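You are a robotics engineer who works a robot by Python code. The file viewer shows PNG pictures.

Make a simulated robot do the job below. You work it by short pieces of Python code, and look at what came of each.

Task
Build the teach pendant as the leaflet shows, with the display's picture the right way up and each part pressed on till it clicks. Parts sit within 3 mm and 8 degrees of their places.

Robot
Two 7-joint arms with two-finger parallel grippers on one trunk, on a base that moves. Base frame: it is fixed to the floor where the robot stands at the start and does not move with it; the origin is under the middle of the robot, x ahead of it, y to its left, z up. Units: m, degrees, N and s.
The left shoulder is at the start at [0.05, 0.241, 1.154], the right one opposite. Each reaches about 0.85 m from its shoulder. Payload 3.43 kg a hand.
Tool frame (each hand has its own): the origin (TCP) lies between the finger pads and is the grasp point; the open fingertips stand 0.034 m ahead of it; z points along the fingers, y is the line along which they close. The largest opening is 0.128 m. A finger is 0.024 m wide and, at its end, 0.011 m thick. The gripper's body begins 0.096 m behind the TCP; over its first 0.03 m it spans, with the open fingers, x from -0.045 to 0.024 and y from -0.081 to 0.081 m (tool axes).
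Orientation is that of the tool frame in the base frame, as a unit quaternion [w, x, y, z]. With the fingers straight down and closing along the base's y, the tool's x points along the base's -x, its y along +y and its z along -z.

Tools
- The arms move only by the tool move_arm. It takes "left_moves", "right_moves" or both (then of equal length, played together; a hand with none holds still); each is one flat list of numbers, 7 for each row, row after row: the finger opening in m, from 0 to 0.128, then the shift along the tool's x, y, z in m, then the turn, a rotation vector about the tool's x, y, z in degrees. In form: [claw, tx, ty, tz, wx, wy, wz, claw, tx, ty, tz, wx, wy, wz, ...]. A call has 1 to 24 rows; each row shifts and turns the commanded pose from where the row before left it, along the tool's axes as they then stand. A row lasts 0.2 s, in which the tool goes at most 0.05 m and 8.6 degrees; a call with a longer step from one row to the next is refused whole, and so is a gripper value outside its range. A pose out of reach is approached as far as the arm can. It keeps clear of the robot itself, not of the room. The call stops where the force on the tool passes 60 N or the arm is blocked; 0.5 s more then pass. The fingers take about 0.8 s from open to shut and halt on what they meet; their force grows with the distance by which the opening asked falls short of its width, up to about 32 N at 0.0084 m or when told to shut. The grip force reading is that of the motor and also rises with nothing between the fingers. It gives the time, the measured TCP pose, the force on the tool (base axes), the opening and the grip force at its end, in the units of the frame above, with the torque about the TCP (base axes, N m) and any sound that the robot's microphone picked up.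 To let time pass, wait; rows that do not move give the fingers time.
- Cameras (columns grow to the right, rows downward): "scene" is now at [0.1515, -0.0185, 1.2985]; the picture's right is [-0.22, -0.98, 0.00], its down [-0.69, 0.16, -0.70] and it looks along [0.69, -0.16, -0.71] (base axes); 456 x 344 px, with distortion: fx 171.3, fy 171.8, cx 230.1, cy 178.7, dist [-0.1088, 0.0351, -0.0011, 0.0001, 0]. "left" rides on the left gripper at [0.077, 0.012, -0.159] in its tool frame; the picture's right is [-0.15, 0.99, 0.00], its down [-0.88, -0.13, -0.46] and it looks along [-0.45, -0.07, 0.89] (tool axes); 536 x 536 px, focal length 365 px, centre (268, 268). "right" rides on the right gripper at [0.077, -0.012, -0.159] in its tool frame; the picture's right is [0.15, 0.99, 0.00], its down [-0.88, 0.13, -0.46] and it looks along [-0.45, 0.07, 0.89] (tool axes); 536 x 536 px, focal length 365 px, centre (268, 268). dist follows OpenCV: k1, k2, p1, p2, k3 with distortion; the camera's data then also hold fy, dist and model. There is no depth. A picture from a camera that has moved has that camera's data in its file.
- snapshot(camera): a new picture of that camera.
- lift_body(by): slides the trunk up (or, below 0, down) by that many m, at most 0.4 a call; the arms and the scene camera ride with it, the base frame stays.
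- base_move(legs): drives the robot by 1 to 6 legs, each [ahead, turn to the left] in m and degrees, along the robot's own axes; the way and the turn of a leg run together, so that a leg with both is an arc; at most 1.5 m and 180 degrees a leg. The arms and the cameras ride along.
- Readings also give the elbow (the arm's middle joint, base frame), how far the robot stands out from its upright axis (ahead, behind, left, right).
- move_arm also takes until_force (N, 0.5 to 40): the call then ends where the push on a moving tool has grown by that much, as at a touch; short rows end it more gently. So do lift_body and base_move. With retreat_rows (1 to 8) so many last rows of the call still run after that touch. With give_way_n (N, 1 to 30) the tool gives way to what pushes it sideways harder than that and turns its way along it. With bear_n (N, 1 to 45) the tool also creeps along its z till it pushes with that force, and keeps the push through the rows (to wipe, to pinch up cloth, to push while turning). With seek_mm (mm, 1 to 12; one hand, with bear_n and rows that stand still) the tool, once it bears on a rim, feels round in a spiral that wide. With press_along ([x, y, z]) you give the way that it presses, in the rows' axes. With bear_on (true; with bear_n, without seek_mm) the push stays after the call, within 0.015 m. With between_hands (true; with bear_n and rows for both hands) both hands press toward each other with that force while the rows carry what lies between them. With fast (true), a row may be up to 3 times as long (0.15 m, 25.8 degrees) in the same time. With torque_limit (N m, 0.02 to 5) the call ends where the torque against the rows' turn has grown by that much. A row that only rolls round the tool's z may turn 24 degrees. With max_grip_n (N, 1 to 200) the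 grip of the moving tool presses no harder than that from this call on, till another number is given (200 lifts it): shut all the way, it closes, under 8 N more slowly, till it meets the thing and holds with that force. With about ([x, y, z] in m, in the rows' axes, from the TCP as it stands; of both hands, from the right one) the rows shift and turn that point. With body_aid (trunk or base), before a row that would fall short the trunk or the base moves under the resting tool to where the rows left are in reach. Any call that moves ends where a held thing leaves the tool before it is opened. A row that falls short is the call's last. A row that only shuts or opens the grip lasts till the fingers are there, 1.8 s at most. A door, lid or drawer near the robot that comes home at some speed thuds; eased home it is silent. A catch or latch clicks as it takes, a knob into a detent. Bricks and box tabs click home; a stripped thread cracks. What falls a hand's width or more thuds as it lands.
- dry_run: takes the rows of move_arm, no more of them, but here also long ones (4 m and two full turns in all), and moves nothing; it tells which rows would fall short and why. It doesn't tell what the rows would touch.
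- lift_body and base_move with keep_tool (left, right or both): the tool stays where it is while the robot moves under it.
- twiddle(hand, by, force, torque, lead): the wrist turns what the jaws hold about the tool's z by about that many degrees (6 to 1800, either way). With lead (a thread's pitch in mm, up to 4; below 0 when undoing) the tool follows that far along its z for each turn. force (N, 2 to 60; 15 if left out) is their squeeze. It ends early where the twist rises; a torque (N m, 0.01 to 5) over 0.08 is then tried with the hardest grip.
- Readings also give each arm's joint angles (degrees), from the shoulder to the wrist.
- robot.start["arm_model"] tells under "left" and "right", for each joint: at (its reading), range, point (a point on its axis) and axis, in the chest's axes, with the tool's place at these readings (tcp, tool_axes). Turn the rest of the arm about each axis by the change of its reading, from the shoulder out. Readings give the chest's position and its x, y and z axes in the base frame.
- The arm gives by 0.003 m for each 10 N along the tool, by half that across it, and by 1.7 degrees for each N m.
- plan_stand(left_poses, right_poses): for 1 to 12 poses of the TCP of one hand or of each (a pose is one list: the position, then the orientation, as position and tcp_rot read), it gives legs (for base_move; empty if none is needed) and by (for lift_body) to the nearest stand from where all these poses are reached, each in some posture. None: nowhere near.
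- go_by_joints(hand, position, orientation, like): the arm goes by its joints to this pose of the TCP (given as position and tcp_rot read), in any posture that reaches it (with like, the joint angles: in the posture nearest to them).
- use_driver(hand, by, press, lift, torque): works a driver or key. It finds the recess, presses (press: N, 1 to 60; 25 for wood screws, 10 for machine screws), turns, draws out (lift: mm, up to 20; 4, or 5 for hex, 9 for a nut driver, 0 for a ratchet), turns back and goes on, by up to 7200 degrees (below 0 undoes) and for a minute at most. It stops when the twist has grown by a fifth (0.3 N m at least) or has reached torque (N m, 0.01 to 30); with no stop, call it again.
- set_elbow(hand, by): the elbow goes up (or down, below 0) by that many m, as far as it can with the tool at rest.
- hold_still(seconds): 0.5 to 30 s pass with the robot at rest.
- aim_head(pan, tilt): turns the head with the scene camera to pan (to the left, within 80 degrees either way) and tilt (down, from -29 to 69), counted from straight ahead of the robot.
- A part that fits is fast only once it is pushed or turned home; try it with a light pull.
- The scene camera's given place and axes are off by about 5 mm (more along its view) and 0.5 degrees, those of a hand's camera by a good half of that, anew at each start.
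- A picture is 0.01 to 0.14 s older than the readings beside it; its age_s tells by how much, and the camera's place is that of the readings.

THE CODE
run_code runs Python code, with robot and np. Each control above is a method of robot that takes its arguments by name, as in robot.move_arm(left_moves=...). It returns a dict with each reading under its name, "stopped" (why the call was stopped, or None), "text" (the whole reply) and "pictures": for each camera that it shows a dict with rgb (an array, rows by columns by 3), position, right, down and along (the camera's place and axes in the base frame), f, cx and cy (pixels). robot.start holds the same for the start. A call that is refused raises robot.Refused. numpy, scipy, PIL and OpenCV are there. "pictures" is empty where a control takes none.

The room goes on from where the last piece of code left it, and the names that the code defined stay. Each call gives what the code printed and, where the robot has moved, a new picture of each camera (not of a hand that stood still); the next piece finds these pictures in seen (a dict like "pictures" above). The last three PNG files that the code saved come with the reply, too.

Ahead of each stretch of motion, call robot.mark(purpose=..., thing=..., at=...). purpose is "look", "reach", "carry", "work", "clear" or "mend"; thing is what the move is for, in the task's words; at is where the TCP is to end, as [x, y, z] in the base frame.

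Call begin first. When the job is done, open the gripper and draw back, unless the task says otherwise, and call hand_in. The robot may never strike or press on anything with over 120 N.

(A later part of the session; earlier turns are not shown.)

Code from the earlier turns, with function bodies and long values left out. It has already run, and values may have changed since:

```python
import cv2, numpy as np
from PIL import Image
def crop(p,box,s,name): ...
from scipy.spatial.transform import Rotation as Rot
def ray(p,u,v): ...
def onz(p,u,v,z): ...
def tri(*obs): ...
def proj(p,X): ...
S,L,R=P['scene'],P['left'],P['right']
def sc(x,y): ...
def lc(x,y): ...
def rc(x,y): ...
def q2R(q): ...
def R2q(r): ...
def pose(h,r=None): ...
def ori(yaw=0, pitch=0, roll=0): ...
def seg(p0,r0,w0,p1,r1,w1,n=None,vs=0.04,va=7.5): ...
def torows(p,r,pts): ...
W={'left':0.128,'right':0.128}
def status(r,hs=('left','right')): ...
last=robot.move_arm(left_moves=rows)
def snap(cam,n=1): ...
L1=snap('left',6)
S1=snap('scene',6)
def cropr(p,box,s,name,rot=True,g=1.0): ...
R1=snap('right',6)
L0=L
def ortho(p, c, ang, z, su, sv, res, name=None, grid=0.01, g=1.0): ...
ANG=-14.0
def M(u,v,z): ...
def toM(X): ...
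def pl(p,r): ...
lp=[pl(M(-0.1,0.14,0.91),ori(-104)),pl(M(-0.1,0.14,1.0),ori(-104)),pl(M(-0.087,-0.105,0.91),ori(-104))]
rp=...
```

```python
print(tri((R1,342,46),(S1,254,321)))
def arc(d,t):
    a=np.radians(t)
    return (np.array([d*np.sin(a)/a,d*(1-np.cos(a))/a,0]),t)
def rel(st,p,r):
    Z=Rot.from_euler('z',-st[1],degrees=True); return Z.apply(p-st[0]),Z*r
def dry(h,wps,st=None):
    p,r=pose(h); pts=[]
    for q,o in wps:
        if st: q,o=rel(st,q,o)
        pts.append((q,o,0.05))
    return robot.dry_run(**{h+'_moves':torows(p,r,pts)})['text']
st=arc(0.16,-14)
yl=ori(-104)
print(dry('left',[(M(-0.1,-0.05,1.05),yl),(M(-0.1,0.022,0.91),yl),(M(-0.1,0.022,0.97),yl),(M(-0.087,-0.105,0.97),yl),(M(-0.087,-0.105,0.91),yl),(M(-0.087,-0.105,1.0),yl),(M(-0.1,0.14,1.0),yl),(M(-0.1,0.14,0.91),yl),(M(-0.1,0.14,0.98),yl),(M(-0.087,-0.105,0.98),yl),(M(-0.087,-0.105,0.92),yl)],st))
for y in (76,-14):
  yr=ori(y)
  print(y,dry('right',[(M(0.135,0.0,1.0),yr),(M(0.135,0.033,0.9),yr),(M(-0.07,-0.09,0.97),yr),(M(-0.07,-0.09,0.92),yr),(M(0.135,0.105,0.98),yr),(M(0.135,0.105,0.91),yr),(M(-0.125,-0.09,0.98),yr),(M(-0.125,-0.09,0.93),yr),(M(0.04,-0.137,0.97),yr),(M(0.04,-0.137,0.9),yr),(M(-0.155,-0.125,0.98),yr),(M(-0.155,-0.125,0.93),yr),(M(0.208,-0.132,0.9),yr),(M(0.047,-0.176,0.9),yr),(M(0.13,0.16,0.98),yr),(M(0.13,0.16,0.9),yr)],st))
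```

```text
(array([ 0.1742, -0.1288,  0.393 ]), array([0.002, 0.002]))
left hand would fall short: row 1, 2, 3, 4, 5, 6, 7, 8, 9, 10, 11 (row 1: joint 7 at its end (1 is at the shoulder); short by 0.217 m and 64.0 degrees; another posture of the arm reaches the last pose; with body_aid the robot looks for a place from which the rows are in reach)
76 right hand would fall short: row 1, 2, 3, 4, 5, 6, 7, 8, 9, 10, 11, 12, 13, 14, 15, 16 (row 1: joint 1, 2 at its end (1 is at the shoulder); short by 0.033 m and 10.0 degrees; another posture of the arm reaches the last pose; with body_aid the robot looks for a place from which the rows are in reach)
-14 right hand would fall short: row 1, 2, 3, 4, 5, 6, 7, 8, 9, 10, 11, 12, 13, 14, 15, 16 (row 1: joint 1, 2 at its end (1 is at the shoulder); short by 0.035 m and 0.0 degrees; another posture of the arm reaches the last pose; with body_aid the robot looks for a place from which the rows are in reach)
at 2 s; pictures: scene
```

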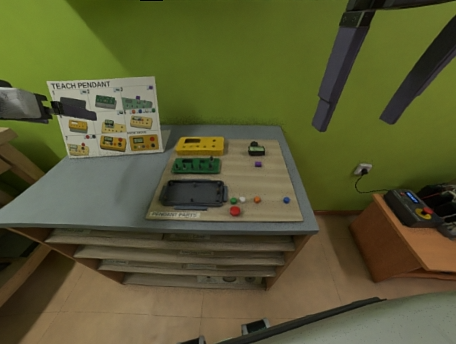

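```python
from scipy.optimize import least_squares
AM=robot.start['arm_model']
def fk(h,q,full=False):
    m=AM[h];Rm=np.eye(3);t=np.zeros(3);ps=[]
    for i in range(7):
        pt=np.array(m['point'][i]);ax=np.array(m['axis'][i]);ax=ax/np.linalg.norm(ax)
        ps.append(Rm@pt+t)
        Ri=Rot.from_rotvec(ax*np.radians(q[i]-m['at'][i])).as_matrix()
        t=t+Rm@(pt-Ri@pt);Rm=Rm@Ri
    p=Rm@np.array(m['tcp'])+t;Rr=Rm@np.array(m['tool_axes']).T
    return (p,Rr,ps) if full else (p,Rr)
print(fk('left',last['left_joint angles'])[0]+last['chest position'],last['left_position'])
def ik(h,p,r,q0,wreg=0.0005,mid=0.0):
    rg=np.array(AM[h]['range']);Rm=r.as_matrix()
    def f(q):
        a,b=fk(h,q)
        return np.r_[(a-p)*10,Rot.from_matrix(b@Rm.T).as_rotvec()*2,(q-q0)*wreg*0.1,mid*((q-rg.mean(1))/(rg[:,1]-rg[:,0])*2)**5]
    s=least_squares(f,np.clip(q0,rg[:,0]+1e-3,rg[:,1]-1e-3),bounds=(rg[:,0],rg[:,1]))
    return s.x,np.linalg.norm(s.fun[:6])
CH=np.array([0,0,1.154])
rng=np.random.default_rng(0)
def allsol(h,p,r,n=25):
    rg=np.array(AM[h]['range']);out=[]
    for i in range(n):
        q,e=ik(h,p,r,rng.uniform(rg[:,0],rg[:,1]),0.0,0.02)
        if e<5e-3 and not any(np.abs(q-o).max()<10 for o in out): out.append(q)
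    return out
for h,(u,v,z),y in [('left',(-0.087,-0.105,0.92),76),('left',(-0.087,-0.105,0.92),-104),('left',(-0.1,0.14,0.92),76),('right',(-0.087,-0.105,0.92),76),('right',(-0.087,-0.105,0.92),-104),('right',(0.135,0.1,0.92),-104)]:
    p,r=rel(st,M(u,v,z),ori(y))
    print(h,u,v,y,p)
    for q in allsol(h,p-CH,r,12): print('   ',q.round(0),'elbow',fk(h,q,True)[2][3]+CH)
```

```text
[0.6594 0.3287 1.1123] [0.6606, 0.3283, 1.1119]
left -0.087 -0.105 76 [0.343  0.1157 0.92  ]
    [ 102.   36. -103.  125.  -85.   80.   -3.] elbow [0.3058 0.4097 1.2058]
    [-65. 147.  64. 125. -79.  69.  -5.] elbow [0.2988 0.3949 1.2588]
left -0.087 -0.105 -104 [0.343  0.1157 0.92  ]
    [ 102.   37. -102.  125.   95.  -80.   -3.] elbow [0.3058 0.4102 1.2038]
    [ 130.   24. -132.  125.  -68.   54.  170.] elbow [0.281  0.3541 1.3283]
    [-65. 147.  64. 125. 101. -69.  -5.] elbow [0.2987 0.3949 1.2591]
left -0.1 0.14 76 [0.588  0.1287 0.92  ]
    [  96.   17. -102.   59.  -80.   84.  -48.] elbow [0.3511 0.3119 1.1827]
    [  96.   17. -102.   59.  100.  -84.  132.] elbow [0.3511 0.3123 1.1814]
right -0.087 -0.105 76 [0.343  0.1157 0.92  ]
    [ 98.  -7. -97.  89.  98. -82.   6.] elbow [ 0.3525 -0.1825  1.1938]
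    [ 127.  -18. -123.   89.  -44.   54.  170.] elbow [ 0.2877 -0.13    1.3205]
right -0.087 -0.105 -104 [0.343  0.1157 0.92  ]
    [ 99.  -7. -98.  89. -81.  81.   5.] elbow [ 0.3519 -0.182   1.1978]
    [ 126.  -17. -122.   89.  133.  -55.  172.] elbow [ 0.2932 -0.1344  1.3153]
right 0.135 0.1 -104 [ 0.548  -0.1063  0.92  ]
    [  98.   19. -104.   72.  101.  -82.  141.] elbow [ 0.3463 -0.3262  1.1929]
    [  98.   20. -103.   72.  -80.   83.  -39.] elbow [ 0.3464 -0.3269  1.1902]
at 2 s; pictures: none, as the robot has not moved
```

```python
p1,r1=rel(st,M(-0.09,-0.07,1.06),ori(76))
p0,r0=pose('left')
pts=seg(p0,r0,0.128,p1,r1,0.128)
rows=torows(p0,r0,pts); print(len(pts),p1)
yl=ori(76)
print(robot.dry_run(left_moves=rows)['text'])
print(dry('left',[(M(-0.09,-0.07,1.06),yl),(M(-0.1,0.022,0.91),yl),(M(-0.1,0.022,0.97),yl),(M(-0.087,-0.105,0.97),yl),(M(-0.087,-0.105,0.91),yl),(M(-0.087,-0.105,1.0),yl),(M(-0.1,0.14,1.0),yl),(M(-0.1,0.14,0.91),yl),(M(-0.1,0.14,0.98),yl),(M(-0.087,-0.105,0.98),yl),(M(-0.087,-0.105,0.92),yl),(M(0.04,-0.137,0.97),yl),(M(0.04,-0.137,0.9),yl),(M(-0.155,-0.125,0.98),yl),(M(-0.155,-0.125,0.93),yl),(M(0.047,-0.176,0.9),yl),(M(0.117,-0.132,0.9),yl),(M(0.208,-0.132,0.9),yl)],st))
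```

```text
15 [0.378  0.1187 1.06  ]
every row is in reach
left hand would fall short: row 18 (row 18: the arm would meet the robot's body; short by 0.004 m and 0.0 degrees; no clear posture reaches the last pose from here; it does with the tool turned by [-11.0, -11.0, 0.0] degrees about the base axes; with body_aid the robot looks for a place from which the rows are in reach)
at 2 s; pictures: scene
```

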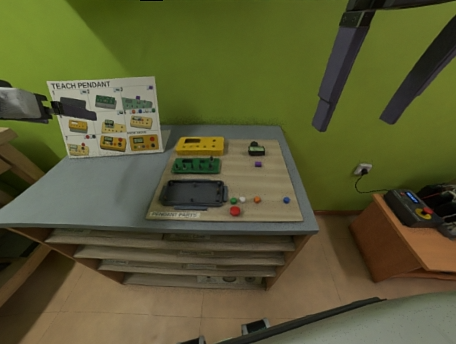

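```python
robot.mark(purpose='reach',thing='circuit board',at=[float(x) for x in p1])
last=robot.move_arm(left_moves=rows); status(last)
L2=snap('left',4); st2=last
Image.fromarray(L2['rgb']).save('a.png')
robot.mark(purpose='reach',thing='circuit board',at=[float(x) for x in M(-0.09,-0.07,1.06)])
last=robot.base_move(legs=[[0.155,-14]]); status(last); print(last['robot x, y, heading'],last['chest position'],last['chest axes'],last['stands out'])
print(toM(pose('left')[0]))
```

```text
t 5.7 stopped: None
left [0.3762 0.1199 1.0568] ypr [90.   -0.16  0.  ] F [0.8, 0.0, 0.7] T [0.01, 0.0, 0.02] w 0.128 g 0.0
right [ 0.3449 -0.2751  1.2065] ypr [0. 0. 0.] F [-0.8, -0.3, -0.1] T [-0.02, 0.0, -0.01] w 0.128 g 0.1
  | left joints allow a turn about the tool's z of: [160.0, -220.0]
t 11.2 stopped: stopped in leg 1: the robot was blocked (the scanner: something stands in the base's way); the commanded pose is now the measured one
left [0.4994 0.04   1.057 ] ypr [79.86  0.06 -0.25] F [0.7, 0.1, 0.0] T [-0.02, 0.0, -0.03] w 0.128 g 0.0
right [ 0.3994 -0.3409  1.2065] ypr [-10.44  -0.01  -0.11] F [0.8, 0.2, -0.1] T [0.02, 0.02, 0.01] w 0.128 g 0.0
  | stops so far: 1
  | stopped in leg 1: the robot was blocked (the scanner: something stands in the base's way); the commanded pose is now the measured one
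[0.1093, -0.0109, -10.3] [0.1094, -0.01, 1.1551] [[0.9843, -0.1767, 0.0], [0.1767, 0.9843, 0.0], [0.0, 0.0, 1.0]] [0.458, 0.28, 0.464, 0.526]
[-0.1115 -0.1315  1.057 ]
at 11 s; pictures: scene, right, left, a.png
```

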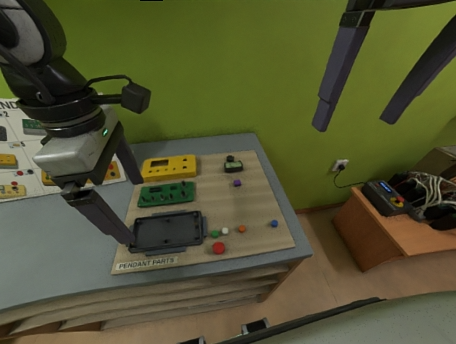

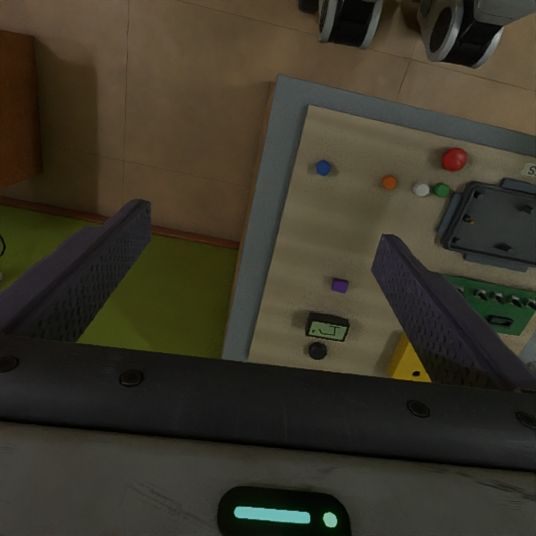

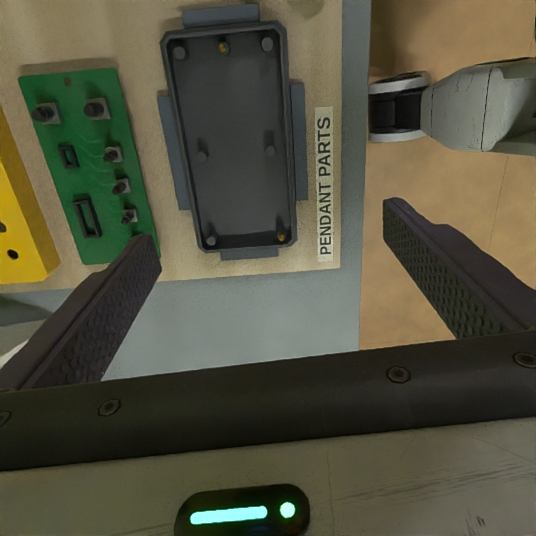

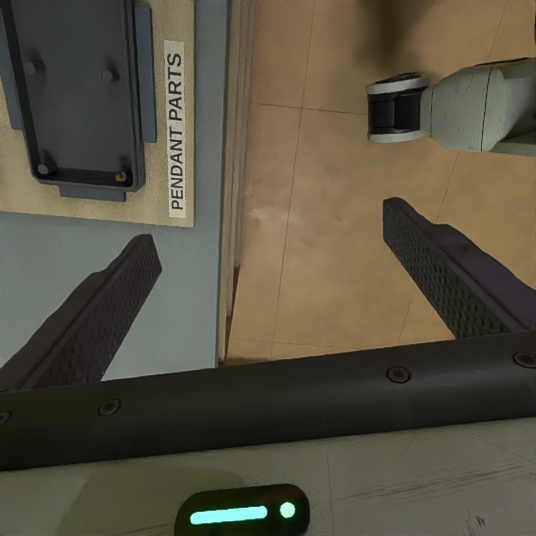

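```python
L3=snap('left',6);R3=snap('right',6);S3=snap('scene',6);st3=last
def orthoM(p,u,v,z,su,sv,res,name=None,grid=0.01,g=1.0):
    c=M(u,v,z); return ortho(p,c,ANG,z,su,sv,res,name,grid,g)
orthoM(L3,-0.09,-0.02,0.88,0.13,0.16,0.00025,'a.png',0.01,0.8)
orthoM(R3,0.05,0.0,0.88,0.22,0.22,0.0004,'b.png',0.02,0.8)
orthoM(S3,-0.0,0.0,0.895,0.25,0.25,0.0005,'c.png',0.02,0.8);
```

```text
at 11 s; pictures: a.png, b.png, c.png
```

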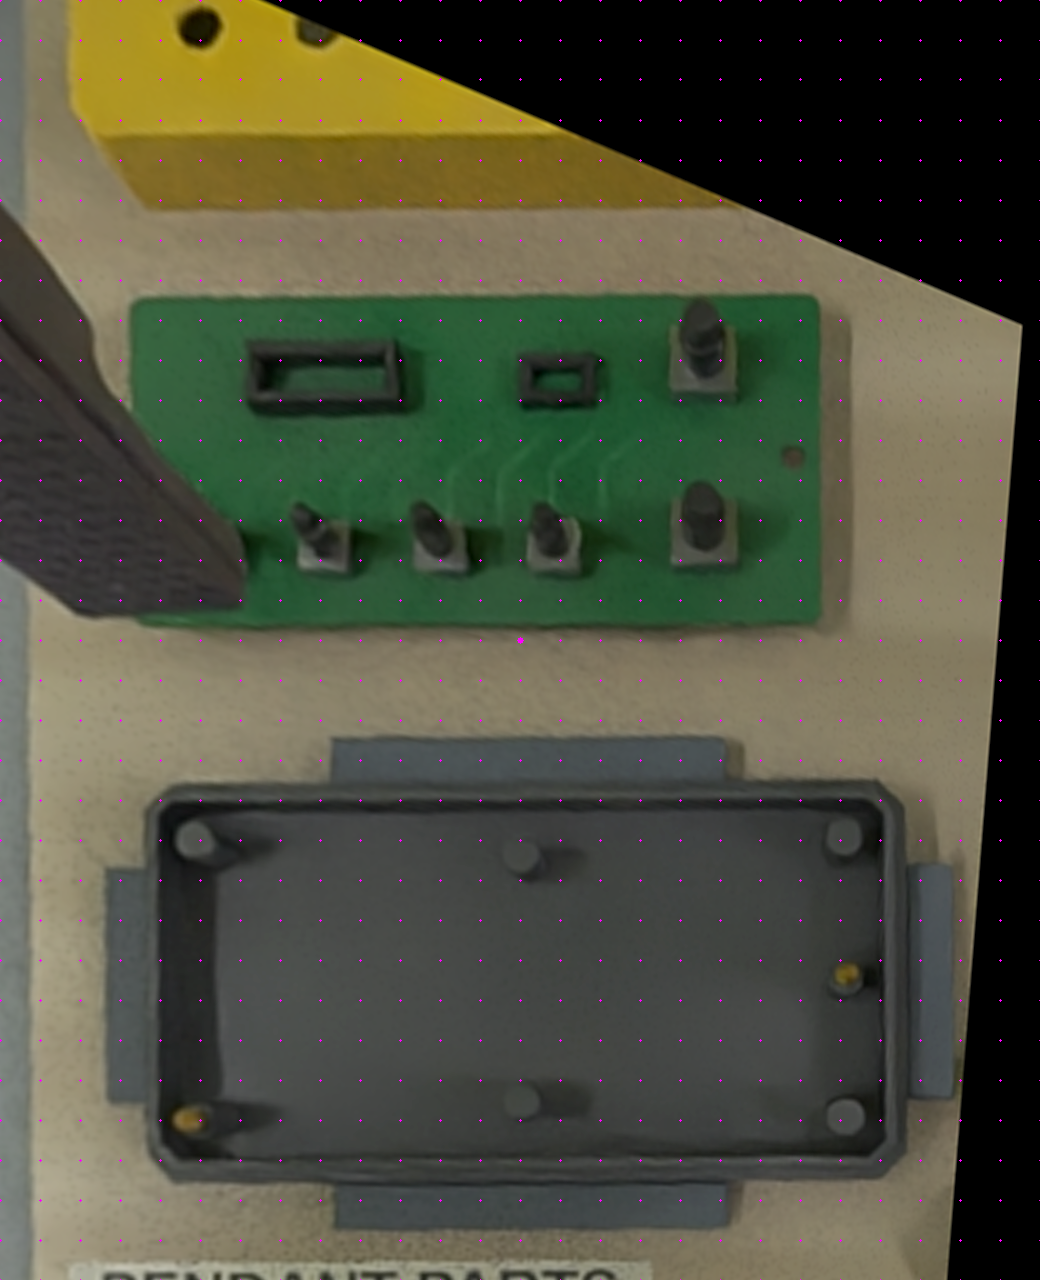

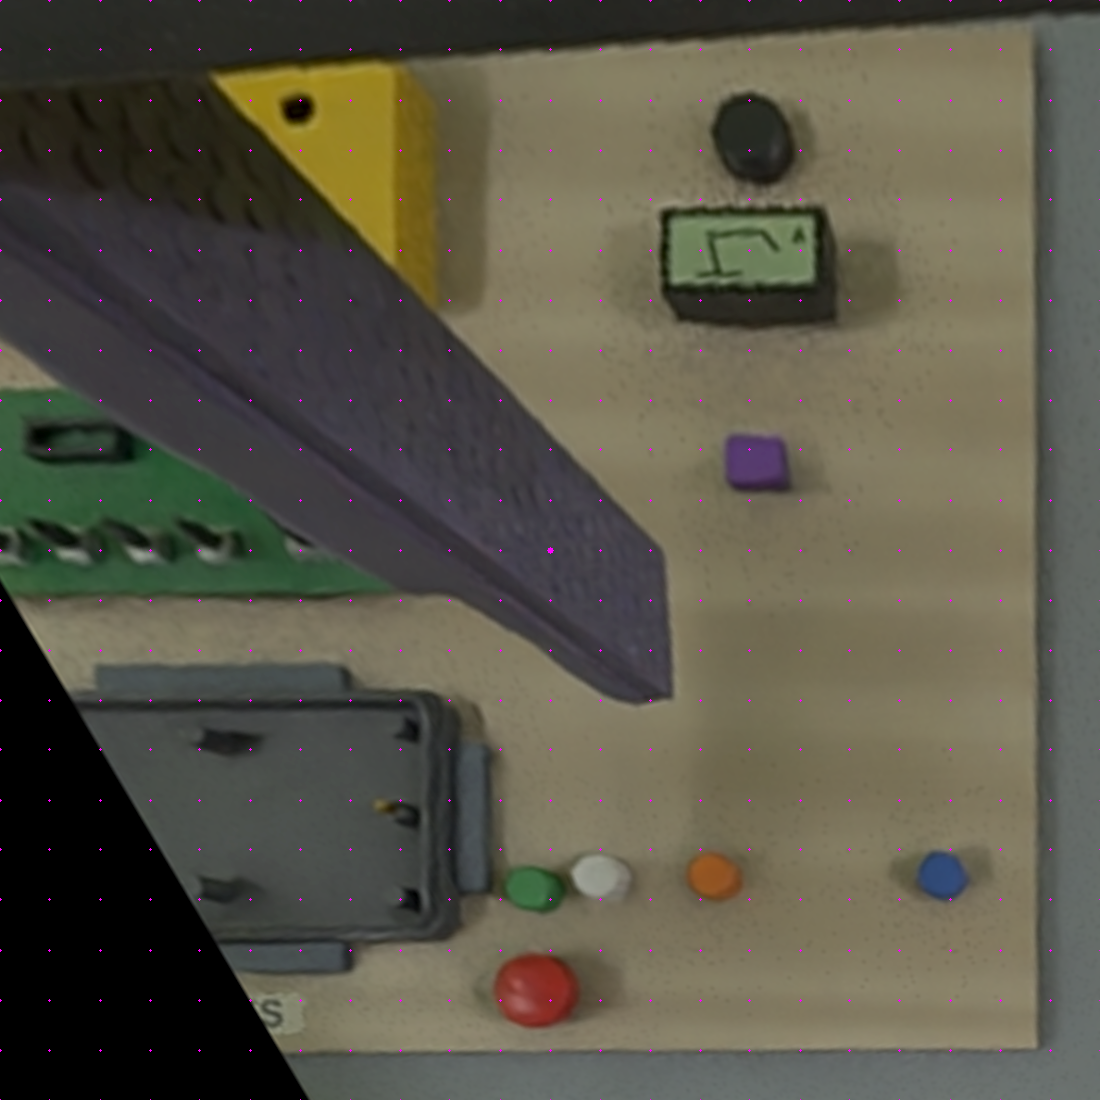

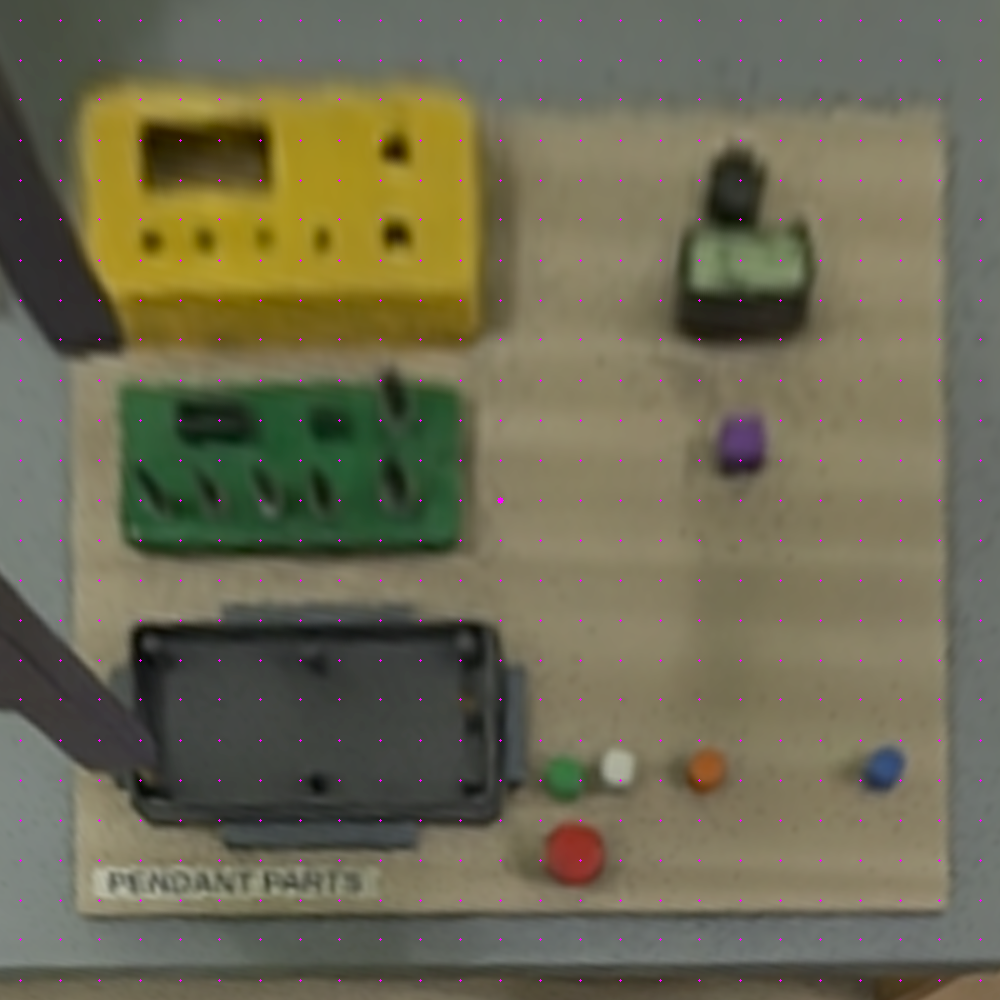

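```python
def relturn(dh,p,r):
    c=np.array(list(last['chest position'][:2])+[0]);Z=Rot.from_euler('z',-dh,degrees=True)
    return c+Z.apply(p-c),Z*r
def dryt(h,wps,dh=0):
    return dry(h,[relturn(dh,*w) for w in wps])
wl=[(M(-0.1,0.024,0.98),yl),(M(-0.1,0.024,0.91),yl),(M(-0.089,-0.105,0.97),yl),(M(-0.089,-0.105,0.91),yl),(M(-0.089,-0.105,0.98),yl),(M(-0.103,0.148,0.99),yl),(M(-0.103,0.148,0.905),yl),(M(-0.103,0.148,0.98),yl),(M(-0.089,-0.105,0.98),yl)]
for dh in (0,-4,-8,-12): print(dh,dryt('left',wl,dh))
```

```text
0 left hand would fall short: row 6, 7, 8 (row 6: the arm is stretched; short by 0.019 m and 0.0 degrees; another posture of the arm reaches the last pose; with body_aid the robot looks for a place from which the rows are in reach)
-4 every row is in reach
-8 every row is in reach
-12 every row is in reach
at 11 s; pictures: scene
```

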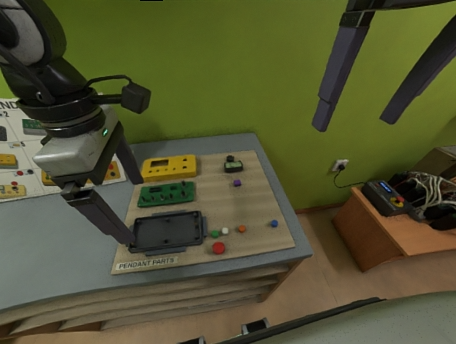

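```python
robot.mark(purpose='reach',thing='circuit board',at=[0.49,-0.004,1.057])
last=robot.base_move(legs=[[0,-6.5]]); status(last); print(last['robot x, y, heading'],last['chest position'],last['chest axes'],last['stands out'])
print(toM(pose('left')[0]))
L4=snap('left',6);R4=snap('right',6);st4=last
```

```text
t 12.3 stopped: None
left [ 0.5029 -0.0037  1.0569] ypr [73.17 -0.09 -0.07] F [1.0, -0.1, -0.1] T [0.01, -0.01, 0.0] w 0.128 g 0.0
right [ 0.3587 -0.3716  1.2064] ypr [-16.8   -0.13  -0.1 ] F [-0.7, 0.0, 0.8] T [-0.02, 0.0, -0.02] w 0.128 g 0.1
  | stops so far: 1
[0.108, -0.0101, -16.6] [0.1096, -0.0097, 1.1551] [[0.9576, -0.2881, -0.0001], [0.2881, 0.9576, -0.0003], [0.0001, 0.0002, 1.0]] [0.458, 0.28, 0.464, 0.526]
[-0.0699 -0.1175  1.0569]
at 12 s; pictures: scene, right, left
```

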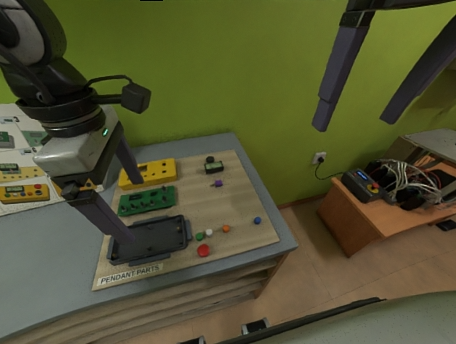

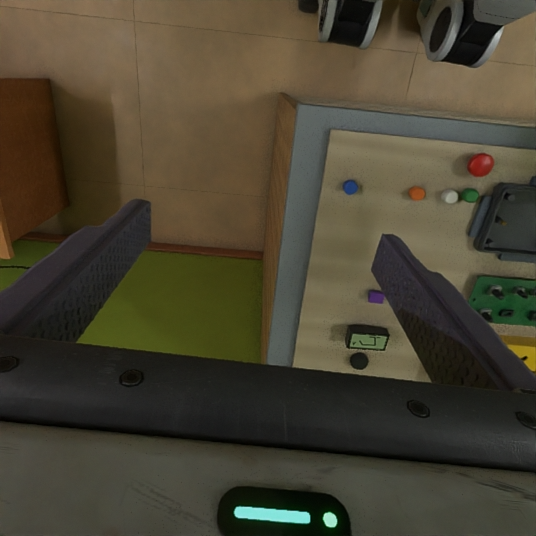

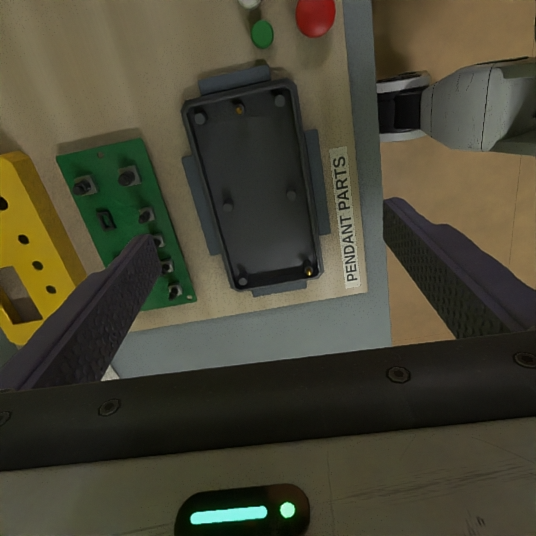

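```python
def mv(h,wps,show=True,vs=0.04,va=7.5,**kw):
    """wps: list of (pos,rot,width[,n])"""
    global last
    p,r=pose(h);w=W[h];pts=[];p0,r0=p,r
    for wp in wps:
        q,o,w1=wp[:3];n=wp[3] if len(wp)>3 else None
        q=p if q is None else np.array(q,float);o=r if o is None else o;w1=w if w1 is None else w1
        pts+=seg(p,r,w,q,o,w1,n,vs,va);p,r,w=q,o,w1
    assert len(pts)<=24,len(pts)
    last=robot.move_arm(**{h+'_moves':torows(p0,r0,pts)},**kw);W[h]=w
    if show:
        status(last,(h,));print('  M',toM(pose(h)[0]))
    return last
def mark(pu,th,at): robot.mark(purpose=pu,thing=th,at=[float(x) for x in at])
mark('reach','circuit board',M(-0.1,0.024,0.975))
mv('left',[(M(-0.088,-0.035,1.015),yl,0.128)])
L5=snap('left',6);st5=last
Image.fromarray(L5['rgb']).save('a.png')
mv('left',[(M(-0.1,0.024,0.975),yl,0.128)])
L6=snap('left',6);st6=last
```

```text
t 13.3 stopped: None
left [ 0.5869 -0.0077  1.0148] ypr [75.94  0.16 -0.02] F [-0.8, -0.4, -1.1] T [0.04, -0.03, -0.02] w 0.128 g 0.1
  | left joints allow a turn about the tool's z of: [150.0, -200.0]
  | stops so far: 1
  M [-0.0864 -0.035   1.0148]
t 14.2 stopped: None
left [ 0.6465 -0.0066  0.9742] ypr [75.94 -0.46  0.22] F [0.7, -0.3, -0.5] T [0.03, -0.02, 0.02] w 0.128 g 0.1
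  | left joints allow a turn about the tool's z of: [130.0, -210.0]
  | stops so far: 1
  M [-0.1019  0.0225  0.9742]
at 14 s; pictures: scene, left, a.png
```

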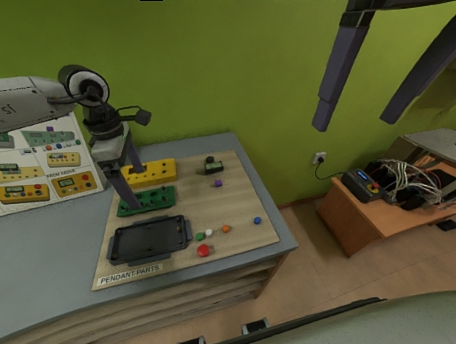

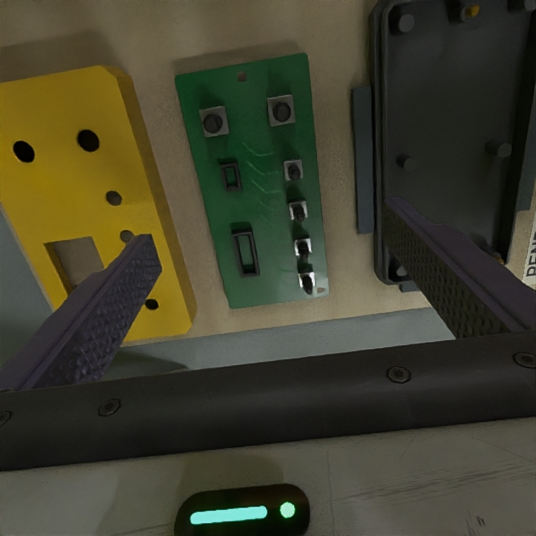

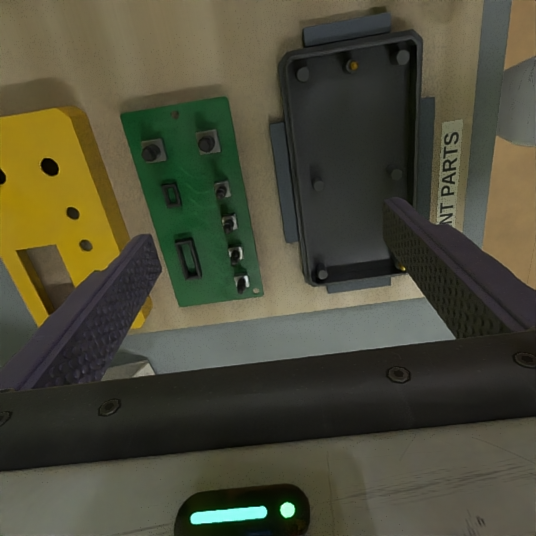

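```python
orthoM(L5,-0.09,0.0,0.88,0.13,0.2,0.00025,'a.png',0.01,0.8)
orthoM(L6,-0.09,0.05,0.88,0.13,0.16,0.00025,'b.png',0.01,0.8)
orthoM(L4,-0.07,-0.02,0.88,0.16,0.2,0.00025,'c.png',0.01,0.8);
```

```text
at 14 s; pictures: a.png, b.png, c.png
```

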